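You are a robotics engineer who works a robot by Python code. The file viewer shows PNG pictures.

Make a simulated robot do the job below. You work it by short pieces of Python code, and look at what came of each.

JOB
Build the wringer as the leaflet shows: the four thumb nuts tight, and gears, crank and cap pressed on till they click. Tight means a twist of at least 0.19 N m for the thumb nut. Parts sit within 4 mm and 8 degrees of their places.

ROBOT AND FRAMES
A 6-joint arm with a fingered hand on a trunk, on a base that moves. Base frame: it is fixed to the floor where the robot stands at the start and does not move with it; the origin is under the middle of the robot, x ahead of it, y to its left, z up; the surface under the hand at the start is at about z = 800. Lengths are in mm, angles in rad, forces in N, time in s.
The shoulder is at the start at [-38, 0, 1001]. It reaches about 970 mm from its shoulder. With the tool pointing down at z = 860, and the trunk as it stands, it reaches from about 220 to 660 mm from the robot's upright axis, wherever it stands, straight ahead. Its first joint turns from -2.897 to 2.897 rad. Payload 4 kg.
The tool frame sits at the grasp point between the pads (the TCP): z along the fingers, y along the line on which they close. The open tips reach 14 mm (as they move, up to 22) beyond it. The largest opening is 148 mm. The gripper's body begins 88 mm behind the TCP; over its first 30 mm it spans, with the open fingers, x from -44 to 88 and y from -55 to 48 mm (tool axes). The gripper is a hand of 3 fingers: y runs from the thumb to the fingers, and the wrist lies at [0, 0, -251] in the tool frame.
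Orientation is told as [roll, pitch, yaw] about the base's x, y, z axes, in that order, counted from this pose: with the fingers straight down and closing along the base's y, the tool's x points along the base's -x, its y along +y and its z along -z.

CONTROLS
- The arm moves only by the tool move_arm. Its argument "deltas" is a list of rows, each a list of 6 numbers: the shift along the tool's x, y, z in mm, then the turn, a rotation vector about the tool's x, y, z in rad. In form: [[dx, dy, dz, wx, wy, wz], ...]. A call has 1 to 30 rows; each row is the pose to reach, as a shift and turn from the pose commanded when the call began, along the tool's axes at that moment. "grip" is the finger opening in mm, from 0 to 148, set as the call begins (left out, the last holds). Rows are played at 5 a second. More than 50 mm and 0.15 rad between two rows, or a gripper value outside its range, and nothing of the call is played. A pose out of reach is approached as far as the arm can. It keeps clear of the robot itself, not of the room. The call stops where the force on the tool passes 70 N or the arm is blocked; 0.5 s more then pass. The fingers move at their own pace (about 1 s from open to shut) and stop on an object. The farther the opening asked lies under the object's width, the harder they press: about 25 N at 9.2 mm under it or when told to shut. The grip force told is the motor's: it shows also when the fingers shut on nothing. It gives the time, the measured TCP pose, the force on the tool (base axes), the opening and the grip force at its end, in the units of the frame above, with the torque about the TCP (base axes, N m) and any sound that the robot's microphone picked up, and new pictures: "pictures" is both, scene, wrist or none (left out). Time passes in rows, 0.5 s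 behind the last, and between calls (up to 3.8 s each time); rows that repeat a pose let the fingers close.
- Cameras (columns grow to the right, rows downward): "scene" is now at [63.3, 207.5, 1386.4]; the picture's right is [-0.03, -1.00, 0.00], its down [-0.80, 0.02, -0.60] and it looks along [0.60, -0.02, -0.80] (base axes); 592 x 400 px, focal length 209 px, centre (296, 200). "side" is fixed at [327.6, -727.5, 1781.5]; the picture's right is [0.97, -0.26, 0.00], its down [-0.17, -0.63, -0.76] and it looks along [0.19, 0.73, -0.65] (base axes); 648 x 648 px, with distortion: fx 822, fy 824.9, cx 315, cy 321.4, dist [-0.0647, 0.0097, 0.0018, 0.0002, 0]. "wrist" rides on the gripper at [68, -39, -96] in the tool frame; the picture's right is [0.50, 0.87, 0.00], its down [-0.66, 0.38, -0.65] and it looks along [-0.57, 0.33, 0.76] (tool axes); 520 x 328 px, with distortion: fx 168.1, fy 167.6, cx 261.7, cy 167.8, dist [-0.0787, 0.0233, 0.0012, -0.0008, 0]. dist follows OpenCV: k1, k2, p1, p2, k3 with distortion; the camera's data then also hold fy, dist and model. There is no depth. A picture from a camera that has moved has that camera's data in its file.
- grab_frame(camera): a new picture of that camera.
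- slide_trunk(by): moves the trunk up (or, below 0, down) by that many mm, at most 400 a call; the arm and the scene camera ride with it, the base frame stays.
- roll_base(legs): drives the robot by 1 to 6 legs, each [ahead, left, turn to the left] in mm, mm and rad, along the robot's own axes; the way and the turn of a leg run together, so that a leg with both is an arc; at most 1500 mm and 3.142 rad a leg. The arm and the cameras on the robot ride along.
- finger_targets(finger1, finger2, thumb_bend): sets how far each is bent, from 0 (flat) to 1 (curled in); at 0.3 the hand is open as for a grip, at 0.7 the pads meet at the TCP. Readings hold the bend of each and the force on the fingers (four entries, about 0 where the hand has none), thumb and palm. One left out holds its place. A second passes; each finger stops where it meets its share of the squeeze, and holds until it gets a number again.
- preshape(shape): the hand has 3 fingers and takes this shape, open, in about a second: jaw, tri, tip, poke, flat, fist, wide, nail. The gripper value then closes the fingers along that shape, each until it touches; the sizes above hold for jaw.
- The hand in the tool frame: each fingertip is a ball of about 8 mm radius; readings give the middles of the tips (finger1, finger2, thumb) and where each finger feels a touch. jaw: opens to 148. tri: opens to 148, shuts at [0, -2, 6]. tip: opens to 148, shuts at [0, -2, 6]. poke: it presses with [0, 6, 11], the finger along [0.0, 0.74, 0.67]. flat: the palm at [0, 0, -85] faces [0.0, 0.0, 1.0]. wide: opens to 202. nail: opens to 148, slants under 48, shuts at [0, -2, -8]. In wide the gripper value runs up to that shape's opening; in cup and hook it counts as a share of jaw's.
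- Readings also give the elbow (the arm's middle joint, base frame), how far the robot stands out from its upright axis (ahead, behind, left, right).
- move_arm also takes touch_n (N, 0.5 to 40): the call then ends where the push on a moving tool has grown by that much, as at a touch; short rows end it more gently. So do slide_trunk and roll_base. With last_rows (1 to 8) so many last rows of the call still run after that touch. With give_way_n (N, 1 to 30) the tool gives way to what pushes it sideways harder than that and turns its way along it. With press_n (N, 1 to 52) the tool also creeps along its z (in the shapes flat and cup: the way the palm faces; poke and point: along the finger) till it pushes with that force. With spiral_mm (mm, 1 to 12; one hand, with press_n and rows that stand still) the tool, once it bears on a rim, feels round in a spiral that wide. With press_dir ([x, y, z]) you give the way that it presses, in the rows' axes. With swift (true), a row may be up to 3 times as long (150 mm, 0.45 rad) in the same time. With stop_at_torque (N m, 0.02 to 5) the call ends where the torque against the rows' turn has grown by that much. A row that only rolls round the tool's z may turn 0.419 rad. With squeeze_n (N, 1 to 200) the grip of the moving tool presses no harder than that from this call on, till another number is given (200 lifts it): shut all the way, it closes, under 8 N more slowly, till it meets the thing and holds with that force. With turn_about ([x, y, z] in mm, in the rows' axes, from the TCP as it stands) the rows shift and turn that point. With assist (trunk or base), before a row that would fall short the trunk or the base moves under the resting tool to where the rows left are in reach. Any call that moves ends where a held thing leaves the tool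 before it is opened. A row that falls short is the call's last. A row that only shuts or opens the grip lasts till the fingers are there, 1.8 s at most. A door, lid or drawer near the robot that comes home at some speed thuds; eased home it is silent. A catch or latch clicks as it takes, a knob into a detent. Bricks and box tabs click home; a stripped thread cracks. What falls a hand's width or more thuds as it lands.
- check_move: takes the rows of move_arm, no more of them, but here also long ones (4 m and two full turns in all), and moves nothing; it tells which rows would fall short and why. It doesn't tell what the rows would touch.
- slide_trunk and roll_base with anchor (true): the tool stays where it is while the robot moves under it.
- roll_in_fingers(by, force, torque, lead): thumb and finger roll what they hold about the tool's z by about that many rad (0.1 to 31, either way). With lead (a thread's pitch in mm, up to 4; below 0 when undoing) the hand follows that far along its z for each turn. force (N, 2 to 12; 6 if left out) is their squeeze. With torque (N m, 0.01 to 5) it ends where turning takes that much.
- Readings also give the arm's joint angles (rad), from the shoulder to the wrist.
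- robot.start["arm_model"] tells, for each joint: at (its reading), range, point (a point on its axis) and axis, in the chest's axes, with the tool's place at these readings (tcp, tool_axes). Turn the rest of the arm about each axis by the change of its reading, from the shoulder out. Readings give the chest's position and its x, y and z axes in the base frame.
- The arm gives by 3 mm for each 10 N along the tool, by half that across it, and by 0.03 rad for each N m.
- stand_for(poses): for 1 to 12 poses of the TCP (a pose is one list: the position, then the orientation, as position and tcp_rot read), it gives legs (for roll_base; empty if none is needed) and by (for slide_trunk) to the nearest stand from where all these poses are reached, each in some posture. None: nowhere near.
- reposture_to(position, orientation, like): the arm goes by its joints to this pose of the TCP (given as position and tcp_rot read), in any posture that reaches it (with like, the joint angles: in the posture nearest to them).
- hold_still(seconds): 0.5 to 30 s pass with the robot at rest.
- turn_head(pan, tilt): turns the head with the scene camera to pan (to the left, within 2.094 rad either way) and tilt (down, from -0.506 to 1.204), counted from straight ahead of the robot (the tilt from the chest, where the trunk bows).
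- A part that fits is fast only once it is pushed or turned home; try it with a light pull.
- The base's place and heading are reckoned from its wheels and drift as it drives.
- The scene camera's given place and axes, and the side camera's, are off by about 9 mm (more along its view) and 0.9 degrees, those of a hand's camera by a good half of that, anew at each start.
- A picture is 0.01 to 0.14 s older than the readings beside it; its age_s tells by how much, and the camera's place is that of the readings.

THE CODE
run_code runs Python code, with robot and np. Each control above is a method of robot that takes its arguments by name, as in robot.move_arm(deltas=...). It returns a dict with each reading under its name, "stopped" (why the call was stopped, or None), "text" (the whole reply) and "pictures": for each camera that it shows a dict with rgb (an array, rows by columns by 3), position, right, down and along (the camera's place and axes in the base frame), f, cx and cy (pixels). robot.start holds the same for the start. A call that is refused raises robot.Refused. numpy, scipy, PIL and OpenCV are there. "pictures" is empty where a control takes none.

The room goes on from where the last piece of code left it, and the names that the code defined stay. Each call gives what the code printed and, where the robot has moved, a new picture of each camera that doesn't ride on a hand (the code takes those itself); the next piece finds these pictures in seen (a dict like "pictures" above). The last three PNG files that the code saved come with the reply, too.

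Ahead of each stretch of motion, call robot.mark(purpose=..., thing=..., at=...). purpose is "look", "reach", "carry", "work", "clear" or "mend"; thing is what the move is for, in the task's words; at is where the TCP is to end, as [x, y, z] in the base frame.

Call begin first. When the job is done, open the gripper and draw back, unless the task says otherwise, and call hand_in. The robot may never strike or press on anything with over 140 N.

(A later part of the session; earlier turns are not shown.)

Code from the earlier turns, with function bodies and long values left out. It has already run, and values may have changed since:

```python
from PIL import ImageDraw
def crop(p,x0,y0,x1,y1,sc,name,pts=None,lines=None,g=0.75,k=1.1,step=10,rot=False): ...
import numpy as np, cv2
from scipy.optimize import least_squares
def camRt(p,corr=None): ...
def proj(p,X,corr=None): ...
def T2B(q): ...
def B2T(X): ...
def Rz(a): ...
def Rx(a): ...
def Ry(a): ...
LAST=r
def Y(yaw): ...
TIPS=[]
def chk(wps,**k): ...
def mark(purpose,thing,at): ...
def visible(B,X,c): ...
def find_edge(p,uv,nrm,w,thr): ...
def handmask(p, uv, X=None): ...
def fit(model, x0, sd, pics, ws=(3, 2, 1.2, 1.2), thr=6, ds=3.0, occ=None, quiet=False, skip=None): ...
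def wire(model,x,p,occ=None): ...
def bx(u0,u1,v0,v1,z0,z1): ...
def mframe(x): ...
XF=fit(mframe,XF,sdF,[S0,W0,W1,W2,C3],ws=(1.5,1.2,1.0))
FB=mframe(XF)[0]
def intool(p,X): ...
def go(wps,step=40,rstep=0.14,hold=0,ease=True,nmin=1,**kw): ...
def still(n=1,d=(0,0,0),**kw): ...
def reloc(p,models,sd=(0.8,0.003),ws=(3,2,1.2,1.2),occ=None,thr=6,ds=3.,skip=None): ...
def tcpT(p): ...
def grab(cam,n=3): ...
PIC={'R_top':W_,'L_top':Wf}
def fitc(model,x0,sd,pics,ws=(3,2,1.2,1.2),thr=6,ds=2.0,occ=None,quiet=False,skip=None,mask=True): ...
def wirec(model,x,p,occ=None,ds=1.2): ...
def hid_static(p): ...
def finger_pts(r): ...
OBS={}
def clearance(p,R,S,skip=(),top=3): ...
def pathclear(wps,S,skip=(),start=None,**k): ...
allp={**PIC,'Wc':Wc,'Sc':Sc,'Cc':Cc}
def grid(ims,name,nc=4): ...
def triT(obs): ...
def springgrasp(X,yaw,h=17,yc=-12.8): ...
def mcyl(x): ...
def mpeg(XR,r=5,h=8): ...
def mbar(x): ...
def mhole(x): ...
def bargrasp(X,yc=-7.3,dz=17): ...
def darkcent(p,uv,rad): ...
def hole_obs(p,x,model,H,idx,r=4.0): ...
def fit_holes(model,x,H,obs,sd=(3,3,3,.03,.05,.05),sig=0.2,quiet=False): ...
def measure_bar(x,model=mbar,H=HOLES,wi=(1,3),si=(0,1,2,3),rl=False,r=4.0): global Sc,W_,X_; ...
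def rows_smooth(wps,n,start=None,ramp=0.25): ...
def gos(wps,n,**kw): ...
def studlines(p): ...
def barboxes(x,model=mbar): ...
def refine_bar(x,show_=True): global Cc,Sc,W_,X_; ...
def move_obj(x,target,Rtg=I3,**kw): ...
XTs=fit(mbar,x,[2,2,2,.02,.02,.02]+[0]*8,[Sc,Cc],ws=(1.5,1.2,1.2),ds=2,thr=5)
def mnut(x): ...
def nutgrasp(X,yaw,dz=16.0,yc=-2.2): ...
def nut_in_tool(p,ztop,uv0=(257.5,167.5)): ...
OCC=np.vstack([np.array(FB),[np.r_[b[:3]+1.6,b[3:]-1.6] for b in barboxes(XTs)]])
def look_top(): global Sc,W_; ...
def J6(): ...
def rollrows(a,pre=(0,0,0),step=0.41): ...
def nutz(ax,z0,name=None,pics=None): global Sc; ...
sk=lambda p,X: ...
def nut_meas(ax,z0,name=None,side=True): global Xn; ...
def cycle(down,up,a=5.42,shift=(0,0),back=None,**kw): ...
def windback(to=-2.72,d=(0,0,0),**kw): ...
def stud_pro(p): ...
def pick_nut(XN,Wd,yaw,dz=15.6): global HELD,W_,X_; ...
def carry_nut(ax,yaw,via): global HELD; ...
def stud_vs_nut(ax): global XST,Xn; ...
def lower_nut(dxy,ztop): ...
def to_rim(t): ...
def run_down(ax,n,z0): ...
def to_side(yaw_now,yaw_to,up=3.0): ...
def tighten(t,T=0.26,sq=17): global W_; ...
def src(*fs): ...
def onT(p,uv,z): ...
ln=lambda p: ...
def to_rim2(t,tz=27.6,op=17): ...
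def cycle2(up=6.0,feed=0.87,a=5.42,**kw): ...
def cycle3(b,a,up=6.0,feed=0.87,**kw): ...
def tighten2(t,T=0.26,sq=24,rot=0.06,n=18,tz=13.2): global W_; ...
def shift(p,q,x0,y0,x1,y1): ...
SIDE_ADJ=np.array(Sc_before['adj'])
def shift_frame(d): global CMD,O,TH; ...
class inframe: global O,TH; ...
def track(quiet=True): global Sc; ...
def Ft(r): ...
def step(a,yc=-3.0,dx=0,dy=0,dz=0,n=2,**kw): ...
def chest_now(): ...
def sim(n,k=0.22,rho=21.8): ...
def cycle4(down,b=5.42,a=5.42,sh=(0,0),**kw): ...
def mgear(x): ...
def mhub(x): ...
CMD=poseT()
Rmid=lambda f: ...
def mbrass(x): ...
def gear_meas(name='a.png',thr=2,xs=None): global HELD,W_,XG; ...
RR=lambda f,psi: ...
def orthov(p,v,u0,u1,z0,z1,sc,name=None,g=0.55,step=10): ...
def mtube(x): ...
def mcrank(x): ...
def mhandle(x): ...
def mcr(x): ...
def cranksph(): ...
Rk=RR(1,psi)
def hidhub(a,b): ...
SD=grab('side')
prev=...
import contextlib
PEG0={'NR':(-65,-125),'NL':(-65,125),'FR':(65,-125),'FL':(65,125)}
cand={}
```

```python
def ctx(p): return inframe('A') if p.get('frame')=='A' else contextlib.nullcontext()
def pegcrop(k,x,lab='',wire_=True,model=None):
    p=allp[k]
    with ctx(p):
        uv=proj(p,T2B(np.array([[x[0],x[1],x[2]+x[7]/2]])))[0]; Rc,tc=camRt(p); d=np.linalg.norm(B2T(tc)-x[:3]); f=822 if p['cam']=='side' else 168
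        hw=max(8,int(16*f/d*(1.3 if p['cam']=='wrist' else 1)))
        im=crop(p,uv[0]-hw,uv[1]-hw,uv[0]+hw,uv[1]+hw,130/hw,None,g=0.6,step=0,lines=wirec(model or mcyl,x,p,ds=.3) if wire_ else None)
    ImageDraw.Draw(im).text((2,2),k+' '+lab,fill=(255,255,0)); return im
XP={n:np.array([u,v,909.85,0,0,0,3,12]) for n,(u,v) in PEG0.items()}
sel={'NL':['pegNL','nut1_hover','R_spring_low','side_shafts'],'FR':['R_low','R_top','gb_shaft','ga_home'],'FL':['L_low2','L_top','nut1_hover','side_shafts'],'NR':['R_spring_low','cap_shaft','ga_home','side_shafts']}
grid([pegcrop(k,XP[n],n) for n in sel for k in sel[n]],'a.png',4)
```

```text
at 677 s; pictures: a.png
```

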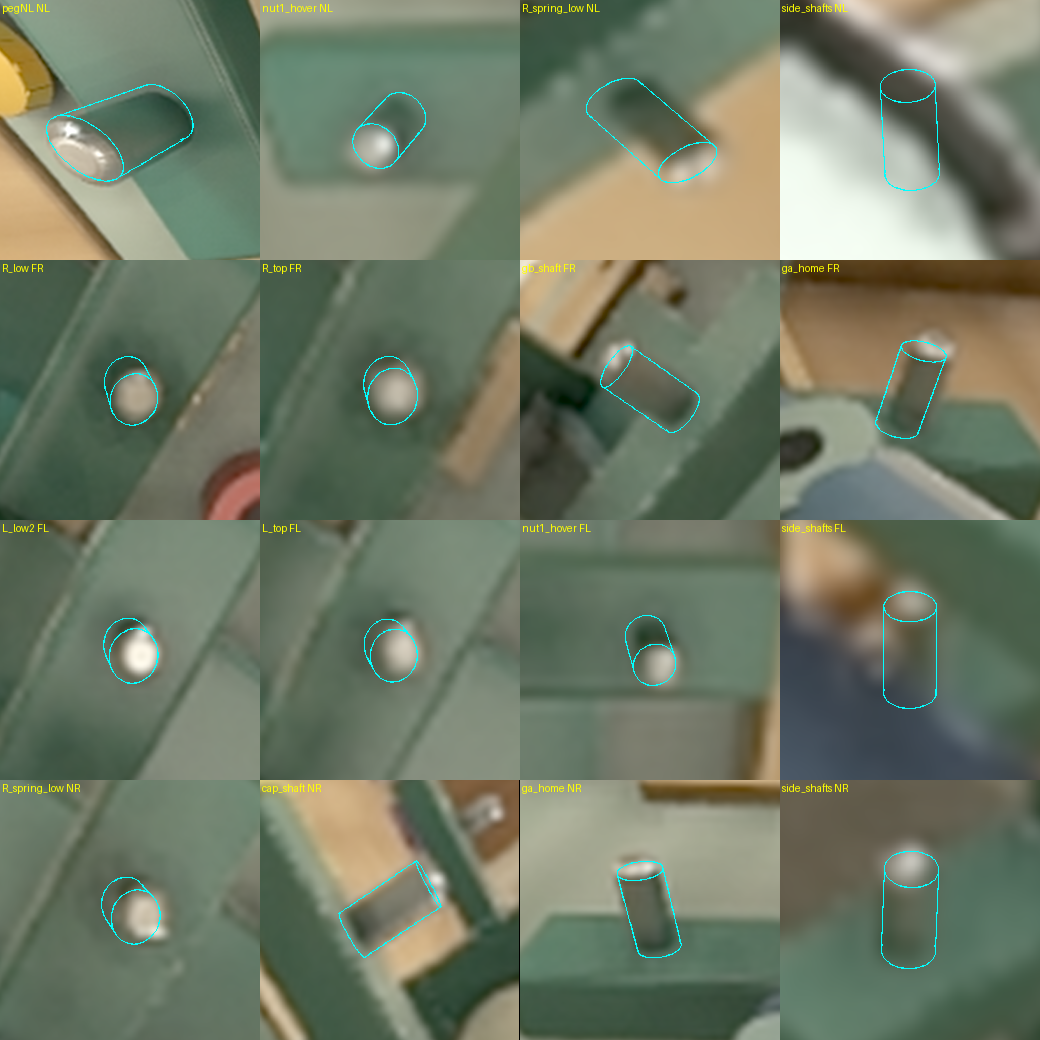

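```python
Cc=grab('scene'); Sc=grab('side'); allp['Cc2']=Cc; allp['Sc2']=Sc
crop(Cc,225,15,425,225,5,'a.png',g=0.6)
crop(SD,300,40,600,400,3,'b.png',g=0.6,step=20)
crop(PIC['cap_hover'],0,80,260,328,4,'c.png',g=0.6)
```

```text
at 677 s; pictures: a.png, b.png, c.png
```

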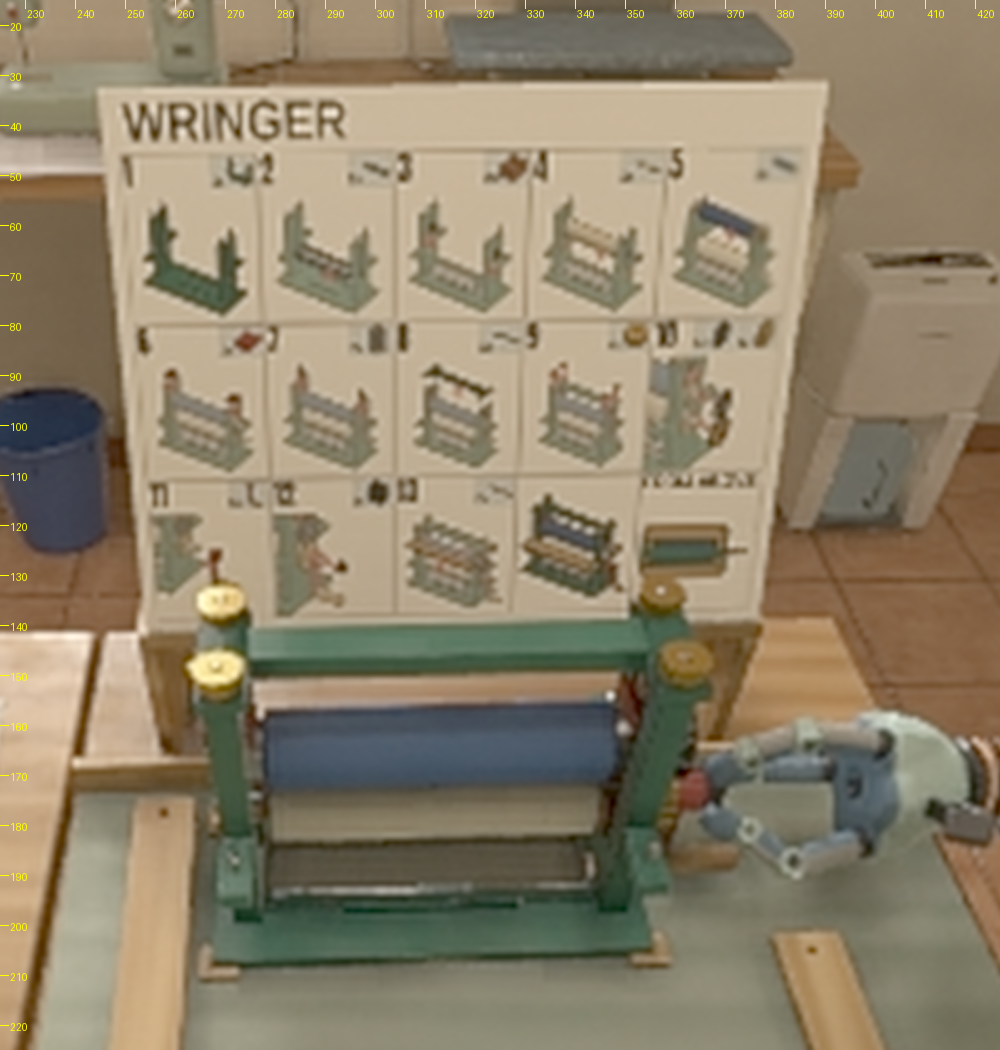

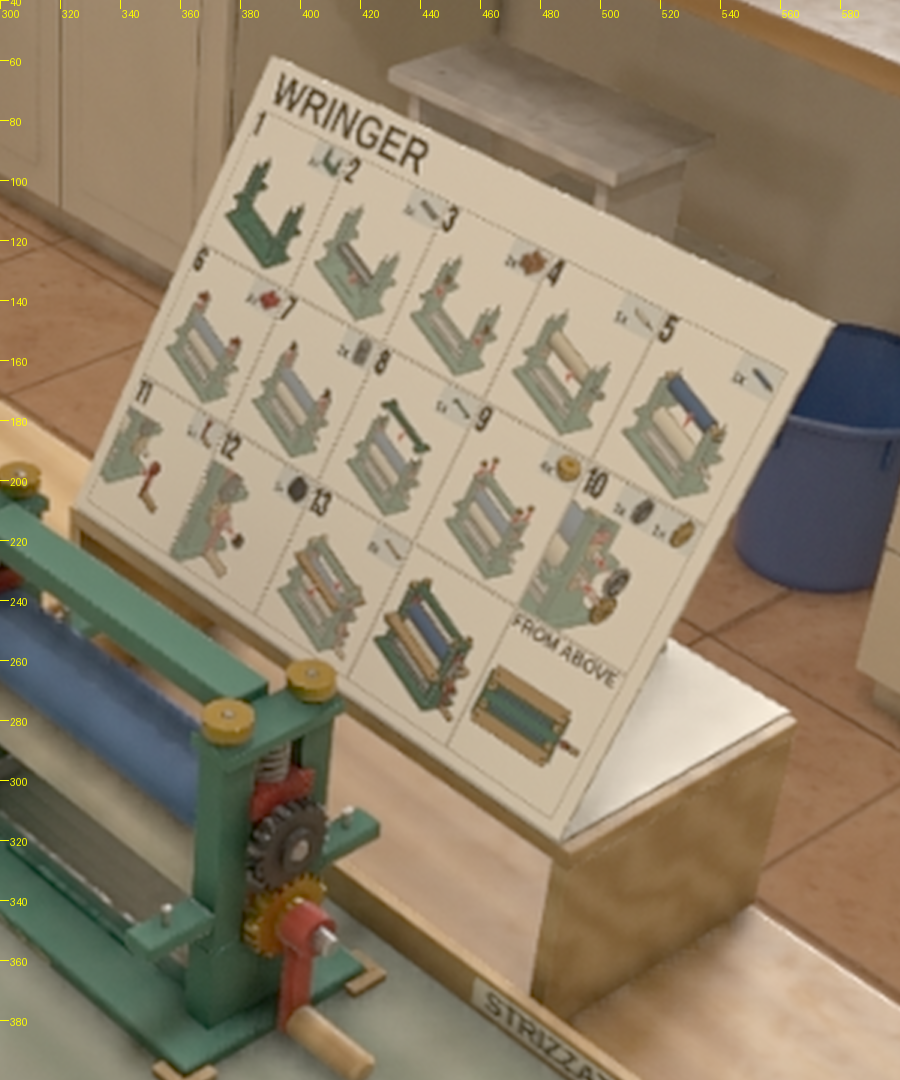

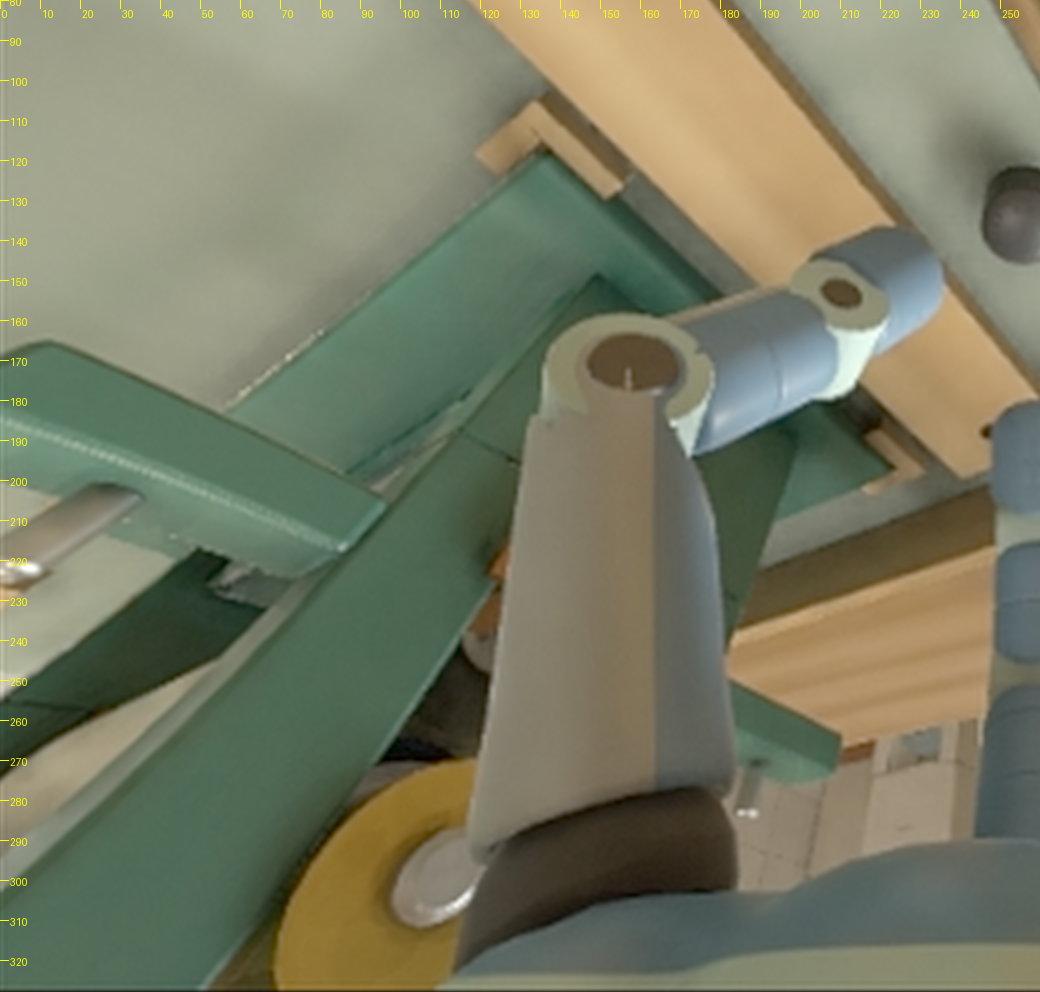

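```python
SD['adj']=SIDE_ADJ.copy(); Sc['adj']=SIDE_ADJ.copy()
reloc(Cc,[mframe(XF),mbar(XTs)],ws=(3,2,1.5,1.2),skip=hid_static(Cc),occ=OCC,sd=(2,0.004))
reloc(SD,[mframe(XF),mbar(XTs)],ws=(2,1.5,1.2),skip=hid_static(SD),occ=OCC,sd=(2,0.004))
for s,c in (((323,209),(253,138.5)),((391,58),(244.5,32.5)),((578.5,147.5),(390.5,31.5)),((487,319.5),(377.3,137.8))):
    triT([('side_cap',s),('Cc2',c)])
Wh=PIC['cap_hover']
reloc(Wh,[mframe(XF)],ws=(5,3,2,1.2),skip=hid_static(Wh),occ=OCC,sd=(2,0.004))
def mboard(x):
    u,v,z,th,a,b,hw,hl,t=x
    return [bx(-hw,hw,-hl,hl,0,t)],Rz(th)@Rx(a)@Ry(b),np.array([u,v,z])
XBR=np.array([-197.5,-253.3,812,np.pi/2,0,0,22.5,140,8.2]); XBL=np.array([-55.3,190,812,np.pi/2+0.0108,0,0,22.5,140,8.2])
XBR=fit(mboard,XBR,[2,2,0,.01,0,0,1,2,1],[SD,Cc,PIC['cap_shaft'],PIC['cr_shaft']],ws=(2,1.5,1.2),occ=OCC)
XBL=fit(mboard,XBL,[2,2,0,.01,0,0,1,2,1],[Sc,Cc,Wh],ws=(3,2,1.5,1.2),occ=OCC)
print(XBR.round(3),XBL.round(3))
crop(Wh,20,0,280,328,3.3,'a.png',g=0.6,lines=wire(mboard,XBL,Wh)+wire(mframe,XF,Wh)+wirec(mcyl,[0,135,948,0,-np.pi/2,0,20,4],Wh))
crop(PIC['cap_shaft'],0,100,140,270,6,'b.png',g=0.6,lines=wire(mboard,XBR,PIC['cap_shaft']))
```

```text
reloc n 1320 rms 0.24 dTCP [1.66 1.04 0.82] drot [-0.0015 -0.0009  0.0034]
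reloc n 1347 rms 0.32 dTCP [ 0.21 -1.55  1.12] drot [-0.003  -0.0008 -0.0011]
[122.1 191.3 944. ] [[0.5, -1.5], [0.6, 2.6]]
[ 274.6  188.5 1204.2] [[0.0, 0.1], [-0.1, -0.1]]
[ 273.3 -232.1 1202.8] [[-0.0, 0.3], [-0.2, -0.4]]
[ 119.6 -232.9  946.2] [[0.1, -0.2], [0.1, 0.4]]
reloc n 414 rms 0.49 dTCP [ 0.18 -0.22  0.59] drot [-0.0007 -0.0019  0.0046]
fit [-196.978 -253.786  812.       1.572    0.       0.      21.924  139.506    8.67 ] 
  sd [0.113 0.052 0.    0.    0.    0.    0.038 0.113 0.104] n [327, 327, 40, 40] rms 0.34
fit [-56.825 189.236 812.      1.582   0.      0.     21.823 140.317   8.974] 
  sd [0.31  0.042 0.    0.001 0.    0.    0.036 0.308 0.07 ] n [215, 327, 170] rms 0.22
[-196.978 -253.786  812.       1.572    0.       0.      21.924  139.506    8.67 ] [-56.825 189.236 812.      1.582   0.      0.     21.823 140.317   8.974]
at 677 s; pictures: a.png, b.png
```

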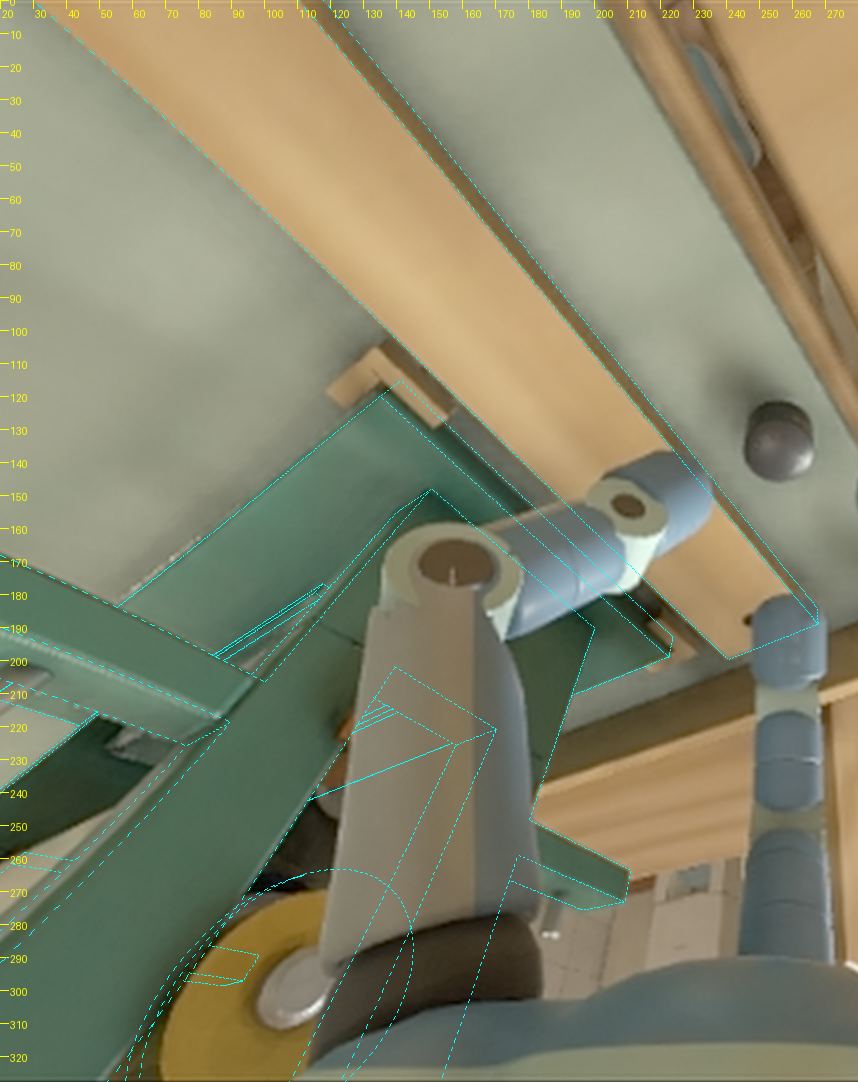

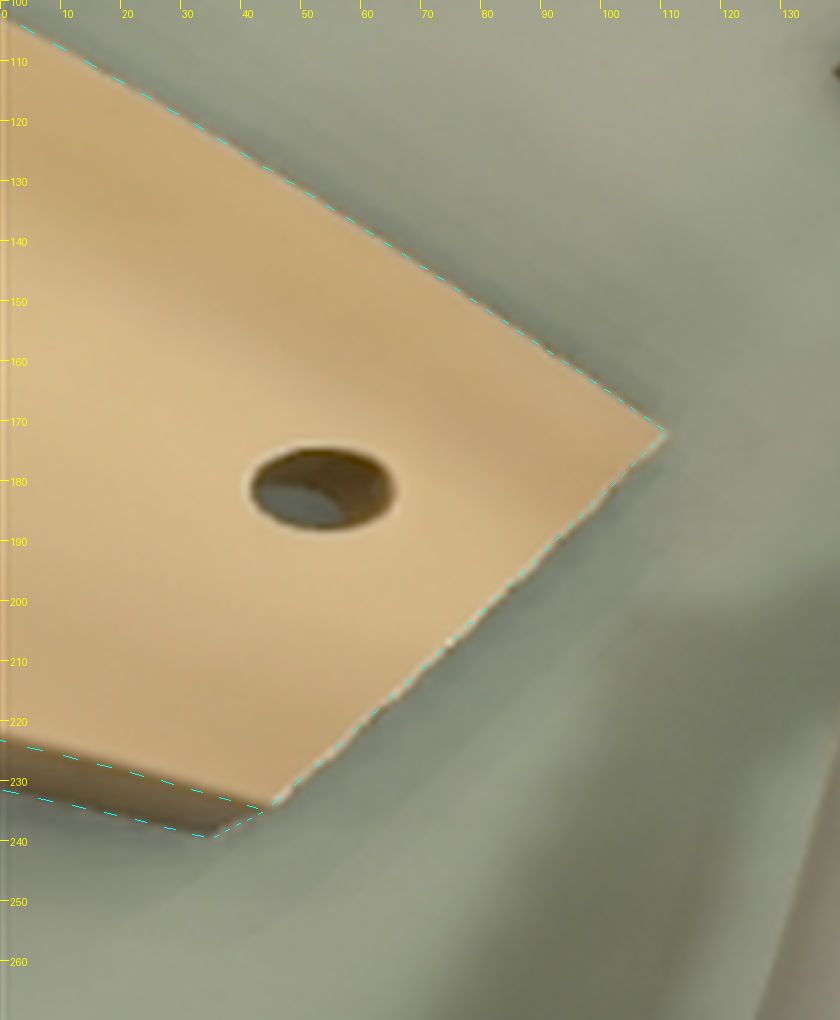

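```python
print(LAST['text'])
print(list(robot.start.keys()))
ims=[]
for k in ('side_cap','side_n3','side_shafts','Sc'):
    p=allp[k]; pB,RB=p['tcp']; uv=proj(p,(pB+RB@[0,0,-90])[None])[0]
    ims.append(crop(p,uv[0]-55,uv[1]-70,uv[0]+55,uv[1]+70,4,None,g=0.7,step=0))
grid(ims,'a.png',2)
crop(Cc,355,135,445,205,11,'b.png',g=0.7)
```

```text
time: 676.6
position: [724.6, 170.1, 900.4]
tcp_rot: [1.578, 1.028, 0.414]
contact_force: [-1.7, 3.2, -0.2]
mean force: [-1.21, 3.33, -0.06]
moment: [0.09, -0.01, -0.01]
opening: 18.9
grip_force: 10.9
shape: tip
bend: [0.66, 0.66, 0.64]
finger forces: [9.0, 8.7, 0.0, 0.0, 7.0, 0.0]
fingertips: [[14.2, 7.5, 5.8], [-13.7, 8.0, 6.1], [-0.4, -15.8, 5.5]]
touch: [[8.7, 6.3, 6.0], [-10.4, 4.6, 4.4], [0.6, -11.1, 2.9]]
joint angles: [0.471, 0.983, 0.0, 1.194, 1.29, 1.958, -1.4]
elbow: [552.6, -25.7, 1113.6]
joints allow a turn about the tool's z of: [4.363, -1.571]
trunk travel left (down, up): [-150.0, 167.0]
robot x, y, heading: [226.3, 1.3, 0.407]
stands out: [577.0, 316.0, 337.0, 335.0]
chest position: [167.7, -24.3, 1006.9]
chest axes: [[0.9016, 0.3855, -0.1961], [-0.3932, 0.9195, -0.0003], [0.1801, 0.0774, 0.9806]]
head pan, tilt: [-0.03, 0.929]
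stops so far: 1
['stopped', 'text', 'time', 'position', 'tcp_rot', 'contact_force', 'moment', 'opening', 'grip_force', 'shape', 'bend', 'finger forces', 'fingertips', 'joint angles', 'elbow', 'trunk travel left (down, up)', 'robot x, y, heading', 'stands out', 'chest position', 'chest axes', 'head pan, tilt', 'pictures', 'arm_model']
at 677 s; pictures: a.png, b.png
```

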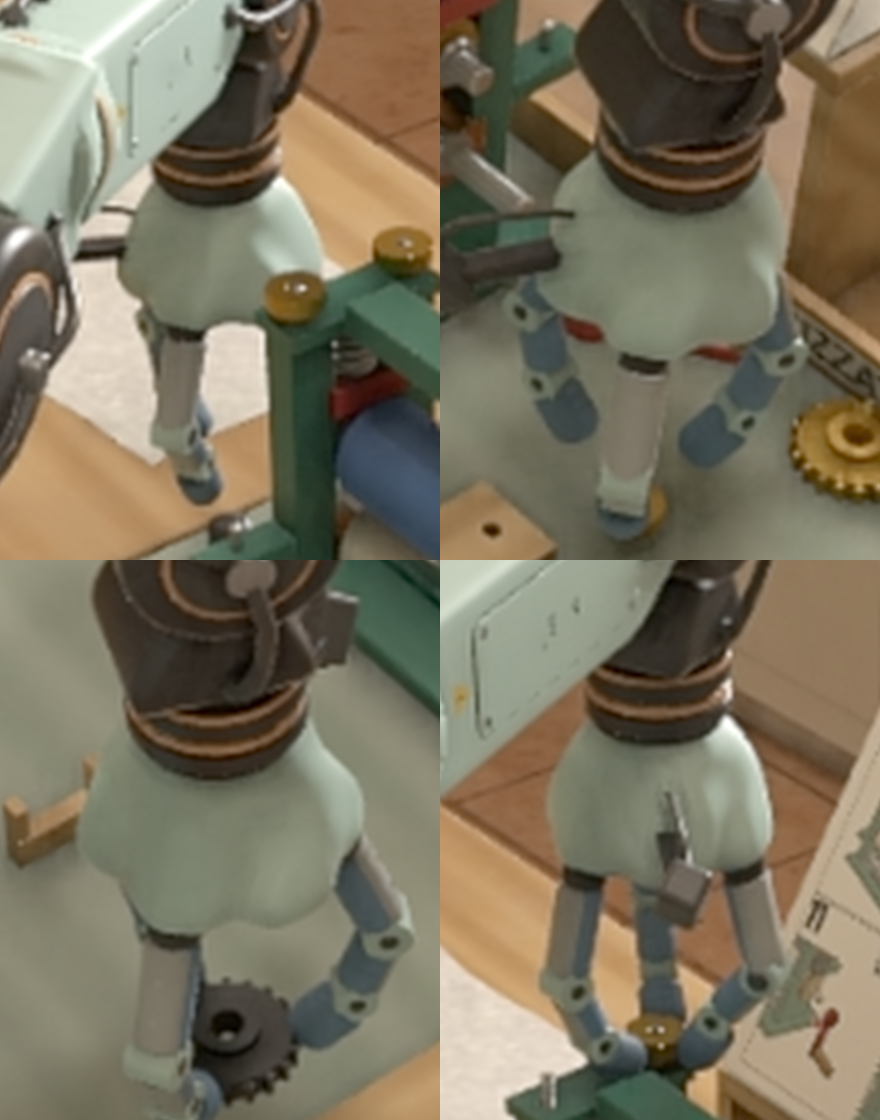

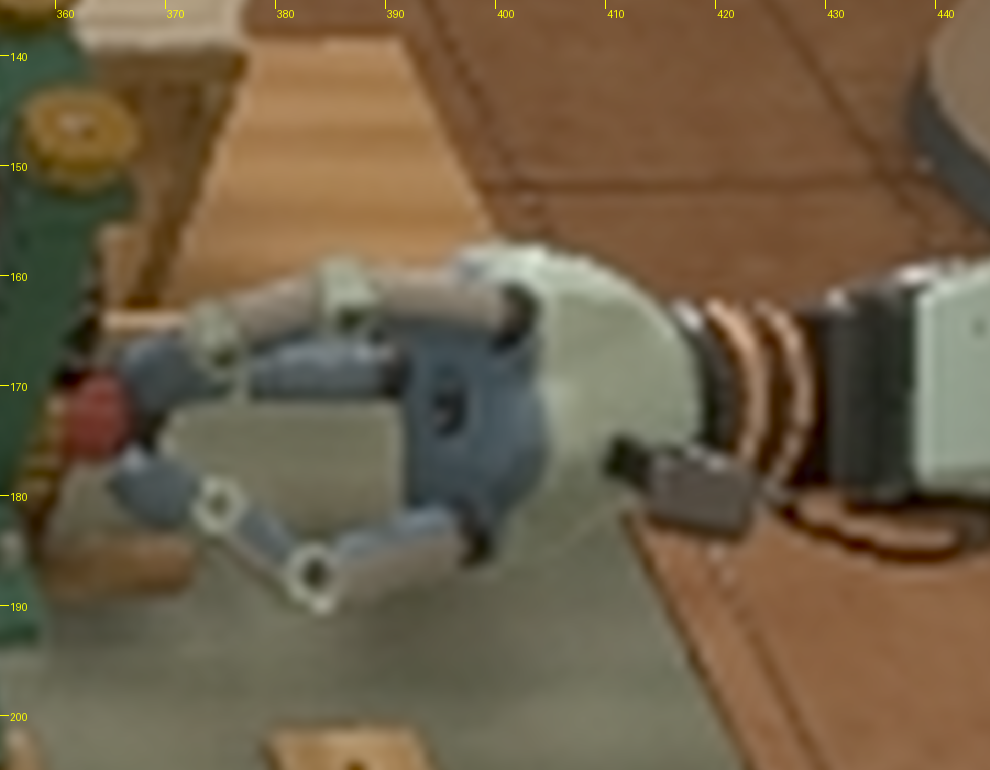

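```python
def hs3(r1,r2,rt):
    S=[]
    for ang,r in((np.pi/6,r1),(5*np.pi/6,r2),(-np.pi/2,rt)):
        P=finger_pts(r); e=np.array([np.cos(ang),np.sin(ang)])
        for (a,b,ra,rb) in((P[0],P[1],10.5,10.5),(P[1],P[2],10.5,9),(P[2],P[3],9,8.2)):
            for t in np.linspace(0,1,9): q=a+(b-a)*t; S.append([*(e*q[0]),q[1],ra+(rb-ra)*t])
    for z in(-93,-105,-118):
        for a in np.arange(36)*np.pi/18: S.append([40*np.cos(a),40*np.sin(a),z,8])
    S.append([69,-39,-102,19])
    for z in range(-150,-300,-20): S.append([0,0,z,45])
    return np.array(S)
def clear2(p,R,S,skip=(),top=4):
    X=S[:,:3]@R.T+np.array(p); out=clearance(p,R,S,tuple(skip)+('rollers',),top=30)
    def add(d,k): i=d.argmin(); out.append((round(float(d[i]),1),k,S[i,:3].round().tolist()))
    for z,k in((898.3,'white'),(948,'blue')):
        add(np.hypot(np.maximum(np.hypot(X[:,0],X[:,2]-z)-22.3,0),np.maximum(np.abs(X[:,1])-114,0))-S[:,3],k)
    # leaflet plane and shelf
    u0=120.9+0.006*X[:,1]; s=(X[:,0]-u0)*0.508+(X[:,2]-945)*0.861; n=-(X[:,0]-u0)*0.861+(X[:,2]-945)*0.508
    ins=(X[:,1]>-240)&(X[:,1]<198)
    add(np.where(ins&(s>0),n,999)-S[:,3],'leaflet')
    add(np.where(ins,np.hypot(np.maximum(u0-X[:,0],0),np.maximum(np.maximum(935-X[:,2],X[:,2]-945),0)),999)-S[:,3],'shelf')
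    return sorted(out)[:top]
OBS['cap']=np.array([[-10,-189,888],[12,-174,909]]); OBS['flangeU']=np.array([[-19,134,929],[19,143,967]]); OBS['flangeL']=np.array([[-19,134,879],[19,143,917]])
OBS['cornerNL']=np.array([[-79,135,812],[-52,160,820]]); OBS['cornerFL']=np.array([[52,135,812],[79,160,820]])
print(np.round(XTs,2))
Sg=hs3(29,55,55)
print('front seat',clear2([-64.2,0,924],Y(np.radians(30)),Sg))
for z in(924,930,933,936): print('back',z,clear2([64.2,0,z],Y(np.radians(-150)),Sg))
print('left pick',clear2([-56.8,186,826],Y(np.radians(-60)+.011),Sg,skip=('mat',),top=6))
W=PIC['cap_shaft']; xh=fitc(mhole,[-72,-253.8,820.3,4],[2,2,0,1],[W],ws=(4,3,2,1.2),ds=.3,thr=4,quiet=True); print('hole',xh.round(2))
```

```text
[   0.47    0.27 1012.36    0.      0.      0.     40.79  110.03  139.63    6.72   14.34  109.29    0.     14.35]
front seat [(1.2, 'blue', [-55.0, 32.0, -31.0]), (2.3, 'top0', [-35.0, -20.0, -93.0]), (11.2, 'white', [-48.0, 27.0, 6.0]), (45.3, 'frame3', [0.0, -69.0, -47.0])]
back 924 [(-1.1, 'leaflet', [43.0, 25.0, -26.0]), (-1.1, 'shelf', [43.0, 25.0, -26.0]), (1.2, 'blue', [-55.0, 32.0, -31.0]), (1.4, 'top0', [-35.0, -20.0, -93.0])]
back 930 [(1.4, 'top0', [-35.0, -20.0, -93.0]), (1.9, 'leaflet', [41.0, 24.0, -22.0]), (2.1, 'shelf', [41.0, 24.0, -22.0]), (2.5, 'blue', [-54.0, 31.0, -27.0])]
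back 933 [(1.4, 'top0', [-35.0, -20.0, -93.0]), (3.1, 'blue', [-53.0, 30.0, -23.0]), (3.4, 'leaflet', [40.0, 23.0, -19.0]), (3.4, 'shelf', [40.0, 23.0, -19.0])]
back 936 [(1.7, 'top0', [-35.0, -20.0, -93.0]), (3.7, 'blue', [-52.0, 30.0, -19.0]), (5.0, 'leaflet', [40.0, 23.0, -19.0]), (5.0, 'shelf', [38.0, 22.0, -15.0])]
left pick [(-6.2, 'boardL', [25.0, 14.0, 6.0]), (0.7, 'flangeL', [-56.0, 32.0, -52.0]), (1.4, 'frame0', [-48.0, 28.0, 3.0]), (4.0, 'top2', [0.0, 0.0, -190.0]), (5.6, 'nutNL', [0.0, 0.0, -210.0]), (6.5, 'frame9', [-39.0, -7.0, -93.0])]
hole [ -72.1  -253.3   820.3     3.91]
at 677 s; pictures: none, as the robot has not moved
```

```python
yb=np.radians(-60); S55=hs3(55,55,55)
p0=CMD[0].copy(); print(p0)
hovR=np.array([-197,-257.3,862.])
wpC=[(p0+[0,-18,1],Rk),(p0+[-8,-36,14],RR(.95,-1.035)),([-70,-252,928],RR(.6,-1.04)),([-165,-258,900],RR(.15,yb)),(hovR,Y(yb))]
print(pathclear(wpC,S55,skip=(),step=42,rstep=.14))
chk(wpC,step=42,rstep=.14,start=CMD)
```

```text
[  -0.12714887 -191.79986113  900.82      ]
(13, [(28.7, 'boardR', [-197.0, -257.0, 862.0]), (33.5, 'cap', [-0.0, -213.0, 903.0]), (36.7, 'boardR', [-190.0, -258.0, 872.0])], (28.7, 'boardR', [-197.0, -257.0, 862.0]))
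13 every row is in reach
fingertips at the last pose, as now bent (base frame): [[562.0, 46.0, 856.0], [585.0, 29.0, 856.0], [559.0, 19.0, 857.0]]
at 677 s; pictures: scene, side
```

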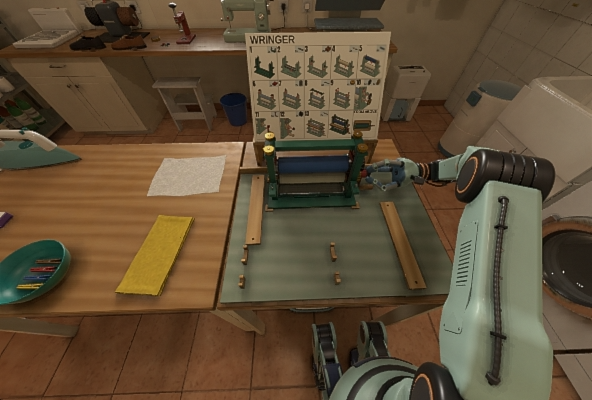

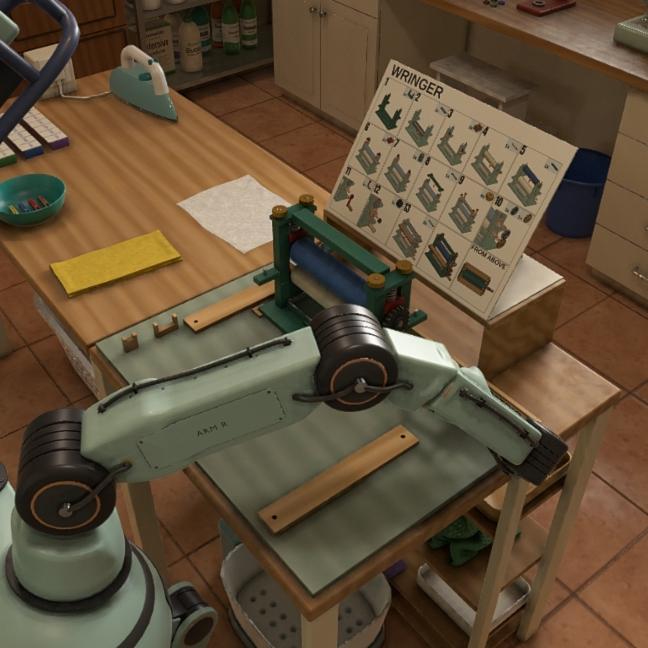

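```python
mark('clear','cap',wpC[0][0])
r=still(2,d=(0,1.5,0),grip=94,squeeze_n=12)
mark('reach','board',hovR)
r=go(wpC,step=42,rstep=.14)
W_=grab('wrist'); PIC['bR_hover']=allp['bR_hover']=W_
XB1=fit(mboard,XBR,[4,4,0,.02,0,0,.3,.3,.3],[W_],ws=(5,3,2,1.5,1.2)); print(intool(W_,XB1[:3]))
crop(W_,0,0,520,328,2,'c.png',g=0.7,lines=wire(mboard,XB1,W_))
Sc=grab('side'); crop(Sc,340,250,470,410,7,'a.png',g=0.6)
```

```text
t 677.5 T [  -0.6 -190.5  901.1] rpy [1.573 1.03  0.006] F [-0.5 -0.3  0.4] M [ 0.02  0.01 -0.03] open 53.0 gf 0.1 stop None
   tips [[28.3, 17.4, 5.7], [-30.3, 18.1, 6.3], [-0.4, -36.4, 5.5]] bend [0.56, 0.56, 0.55] ff [0.0, 0.0, 0.1, 0.0, 0.1, 0.0] q [ 0.47  0.98  1.19  1.29  1.96 -1.4 ]
    joints allow a turn about the tool's z of [4.363, -1.571]
    stops so far 1
t 680.6 T [-197.3 -255.3  861.7] rpy [ 0.003  0.003 -1.051] F [-0.1 -0.7 -0.1] M [-0.01 -0.03  0.  ] open 93.4 gf 0.0 stop None
   tips [[48.7, 27.5, 5.3], [-47.3, 27.4, 5.6], [0.2, -54.5, 5.7]] bend [0.45, 0.45, 0.45] ff [0.1, 0.1, 0.1, 0.1, 0.0, 0.0] q [ 0.31  0.06  2.21  0.1   0.69 -0.9 ]
    joints allow a turn about the tool's z of [3.84, -2.094]
    stops so far 1
fit [-190.61  -255.03   812.       1.567    0.       0.      22.733  139.526    0.687] 
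  sd [0.763 0.122 0.    0.    0.    0.    0.087 0.301 0.418] n [277] rms 0.66
[-4.54460221  5.36251281 47.88218447]
at 681 s; pictures: scene, side, c.png, a.png
```

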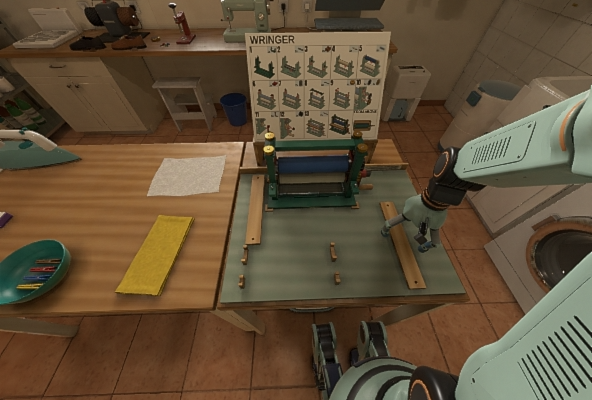

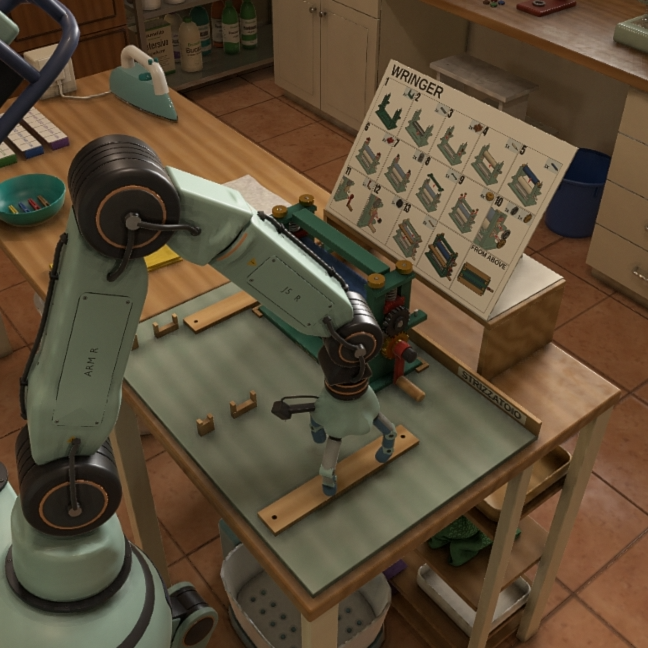

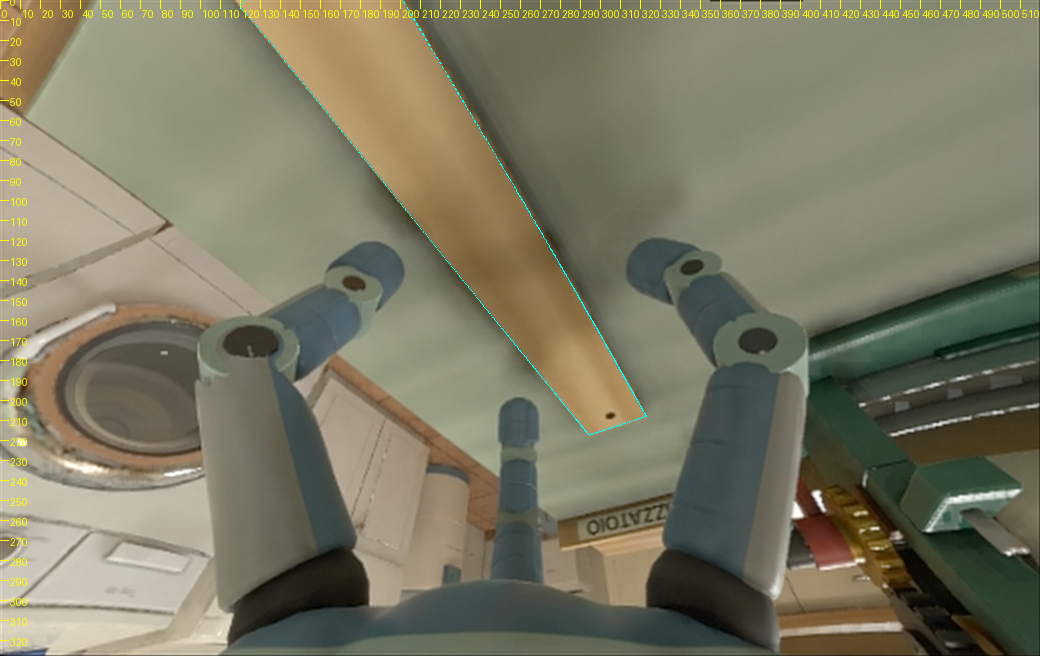

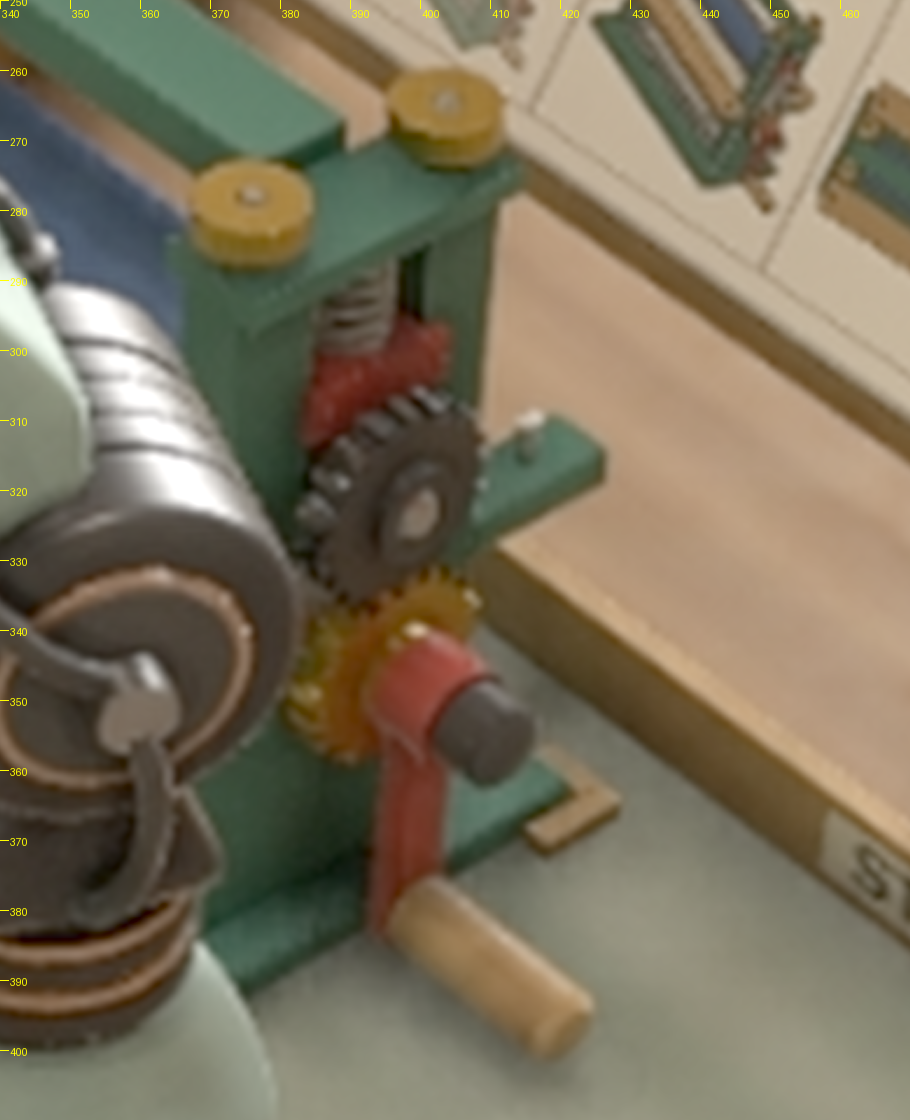

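```python
def mtop(x):
    u,v,z,th,a,b,hw,hl,t=x
    return [bx(-hw,hw,-hl,hl,t-0.02,t)],Rz(th)@Rx(a)@Ry(b),np.array([u,v,z])
BD=[22,140,8.2]
X0=np.r_[-197,-253.8,812,np.pi/2,0,0,BD]
XB1=fit(mtop,X0,[4,4,1.0,.02,0.002,0,0,0,0],[W_],ws=(4,3,2,1.5,1.2)); print(intool(W_,XB1[:3]))
XB2=fit(mtop,X0,[4,4,0,.02,0.0,0,1,0,0],[W_],ws=(4,3,2,1.5,1.2)); print(intool(W_,XB2[:3]))
crop(W_,100,0,340,230,4.5,'c.png',g=0.6,lines=wire(mboard,XB1,W_))
print(tcpT(W_)[0])
```

```text
fit [-197.    -253.8    812.       1.571    0.       0.      22.     140.       8.2  ] 
  sd [4.    4.    1.    0.02  0.002 0.    0.    0.    0.   ] n [0] rms 0.0
[-0.31413372  0.41858042 47.89323141]
fit [-197.    -253.8    812.       1.571    0.       0.      22.     140.       8.2  ] 
  sd [4.   4.   0.   0.02 0.   0.   1.   0.   0.  ] n [0] rms 0.0
[-0.31413372  0.41858042 47.89323141]
[-197.50329132 -254.08181503  859.89261721]
at 681 s; pictures: c.png
```

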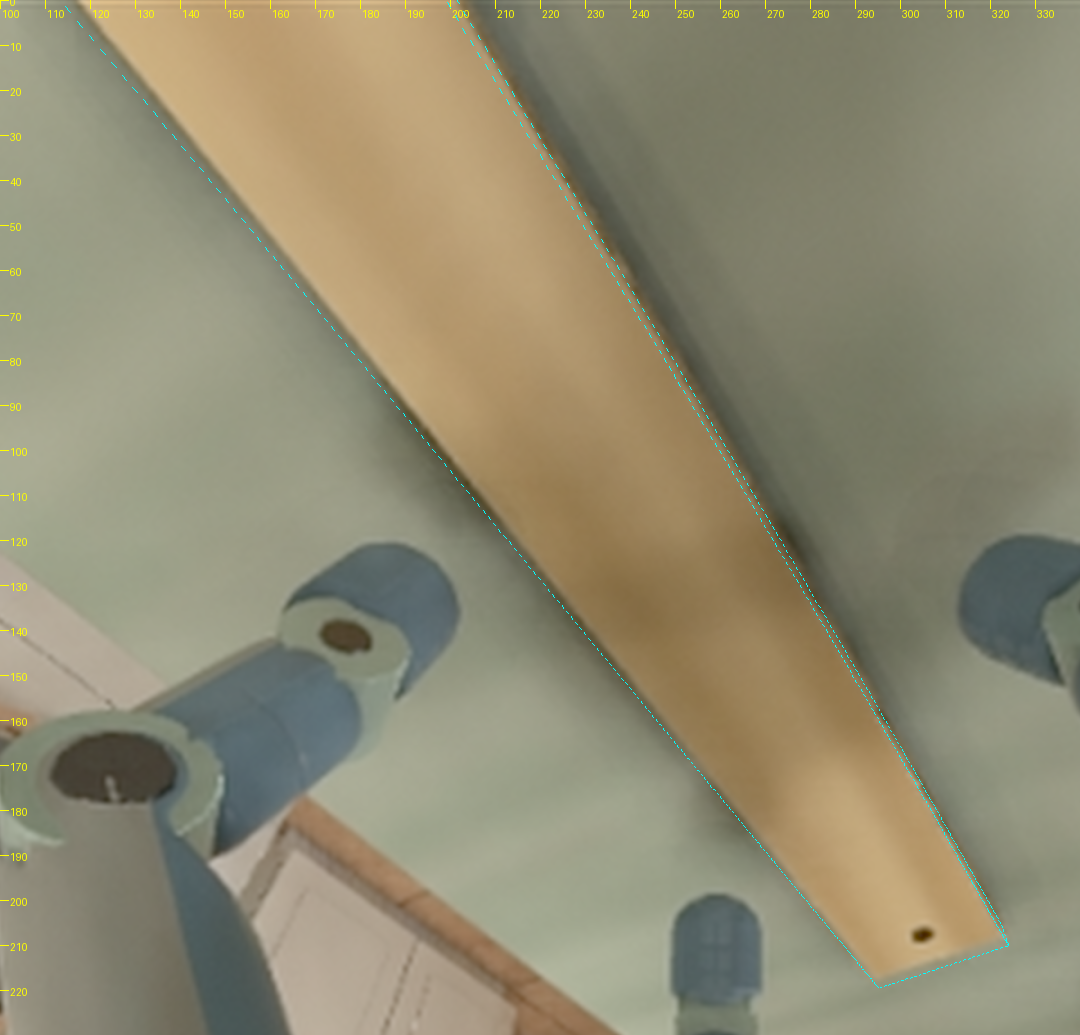

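```python
HB=np.array([[0,-125,8.2],[0,125,8.2]])
def board_pts(x,p,ds=3.):
    _,R,t=mboard(x); hw,hl,th=x[6:9]; c=R.T@(B2T(camRt(p)[1])-t); P=[];D=[]
    for s in(-1,1):
        ys=np.arange(-hl+3,hl-2,ds); vis=s*c[0]>hw
        for z in([0,1] if vis and (s*c[0]-hw)/abs(c[2])>0.5 else [0] if vis else [1]):
            P.append(np.c_[np.full_like(ys,s),ys/hl,np.full_like(ys,z)]); D.append(np.tile([0,1.,0],(len(ys),1)))
        xs=np.arange(-hw+3,hw-2,ds/2); vis=s*c[1]>hl
        for z in([0,1] if vis and (s*c[1]-hl)/abs(c[2])>0.5 else [0] if vis else [1]):
            P.append(np.c_[xs/hw,np.full_like(xs,s),np.full_like(xs,z)]); D.append(np.tile([1.,0,0],(len(xs),1)))
    return np.vstack(P),np.vstack(D)
def fit_board(x0,sd,pics,ws=(4,3,2,1.5,1.2),thr=4,holes=None,occ=None,skip=None,quiet=False):
    x=np.array(x0,float); x0=x.copy(); sd=np.array(sd,float); fr=sd>0
    def world(xx,P): _,R,t=mboard(xx); return (P*xx[6:9])@R.T+t,R
    for w in ws:
        obs=[];ho=[]
        for ip,p in enumerate(pics):
            P,D=board_pts(x,p); XT,R=world(x,P); XB=T2B(XT); Rc,tc=camRt(p); dep=(XB-tc)@Rc
            vis=(dep[:,2]>20)&(np.hypot(dep[:,0],dep[:,1])<1.9*dep[:,2]); uv=proj(p,XB); h,wd=p['rgb'].shape[:2]
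            vis&=(uv[:,0]>5)&(uv[:,0]<wd-6)&(uv[:,1]>5)&(uv[:,1]<h-6)&~handmask(p,uv,XB)&visible(np.array(OCC if occ is None else occ),XT,B2T(tc))&~hid_static(p)(XT)
            if skip is not None: vis&=~skip(p,XT,uv)
            if vis.sum():
                P=P[vis];D=D[vis];XT=XT[vis];uv=uv[vis]; tg=proj(p,T2B(XT+.1*D@R.T))-uv; ln=np.linalg.norm(tg,axis=1); tg/=ln[:,None]; nr=np.c_[-tg[:,1],tg[:,0]]
                q,ok,g=find_edge(p,uv,nr,w if p['cam']=='wrist' else min(w,2),thr); obs.append((p,P,q,nr,np.sqrt(np.clip(ln*15,0,1))*np.clip(g/20,.3,1)*ok))
            if holes and holes[ip]: ho+=hole_obs(p,x,mboard,HB,holes[ip],3.9)
        def f(y):
            xx=x0.copy(); xx[fr]+=y*sd[fr]; o=[((proj(p,T2B(world(xx,P)[0]))-q)*nr).sum(1)*wt/.5/3 for p,P,q,nr,wt in obs]
            _,R,t=mboard(xx)
            o+=[(proj(p,T2B(HB[i]@R.T+t)[None])[0]-uv)/(.3 if p['cam']=='wrist' else .2) for p,i,uv in ho]
            return np.r_[np.concatenate(o),y]
        r=least_squares(f,(x-x0)[fr]/sd[fr],loss='soft_l1',f_scale=.6); x=x0.copy(); x[fr]+=r.x*sd[fr]
    if not quiet:
        s=np.zeros(len(x)); s[fr]=np.sqrt(np.diag(np.linalg.inv(r.jac.T@r.jac)))*sd[fr]; n=len(ho)*2; nf=int(fr.sum())
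        print('board',x.round(4),'\n  sd',s.round(4)[:6],'n',[int((o[4]>0).sum()) for o in obs],'holes',[(p['cam'],i) for p,i,uv in ho],(r.fun[len(r.fun)-nf-n:len(r.fun)-nf]).round(1))
    return x
XB1=fit_board(X0,[4,4,1.5,.02,0.003,0.003,0,0,0],[W_],holes=[(0,)]); print(intool(W_,XB1[:3]))
XB2=fit_board(X0,[4,4,0,.02,0,0,1,0,0],[W_],holes=[(0,)]); print(intool(W_,XB2[:3]))
crop(W_,100,0,340,230,4.5,'c.png',g=0.6,lines=wire(mboard,XB1,W_))
```

```text
board [-193.2515 -255.2093  805.7101    1.5678   -0.0007   -0.       22.      140.        8.2   ] 
  sd [1.5691 0.2732 0.7828 0.002  0.0032 0.003 ] n [200] holes [('wrist', 0)] [-1.2  0.8]
[-3.43441707  2.95775963 54.17148966]
board [-202.4203 -253.2007  812.        1.5676    0.        0.       20.9659  140.        8.2   ] 
  sd [0.6197 0.126  0.     0.0018 0.     0.    ] n [191] holes [('wrist', 0)] [-1.6  0.3]
[ 2.88886961 -3.9949721  47.89938062]
at 681 s; pictures: c.png
```

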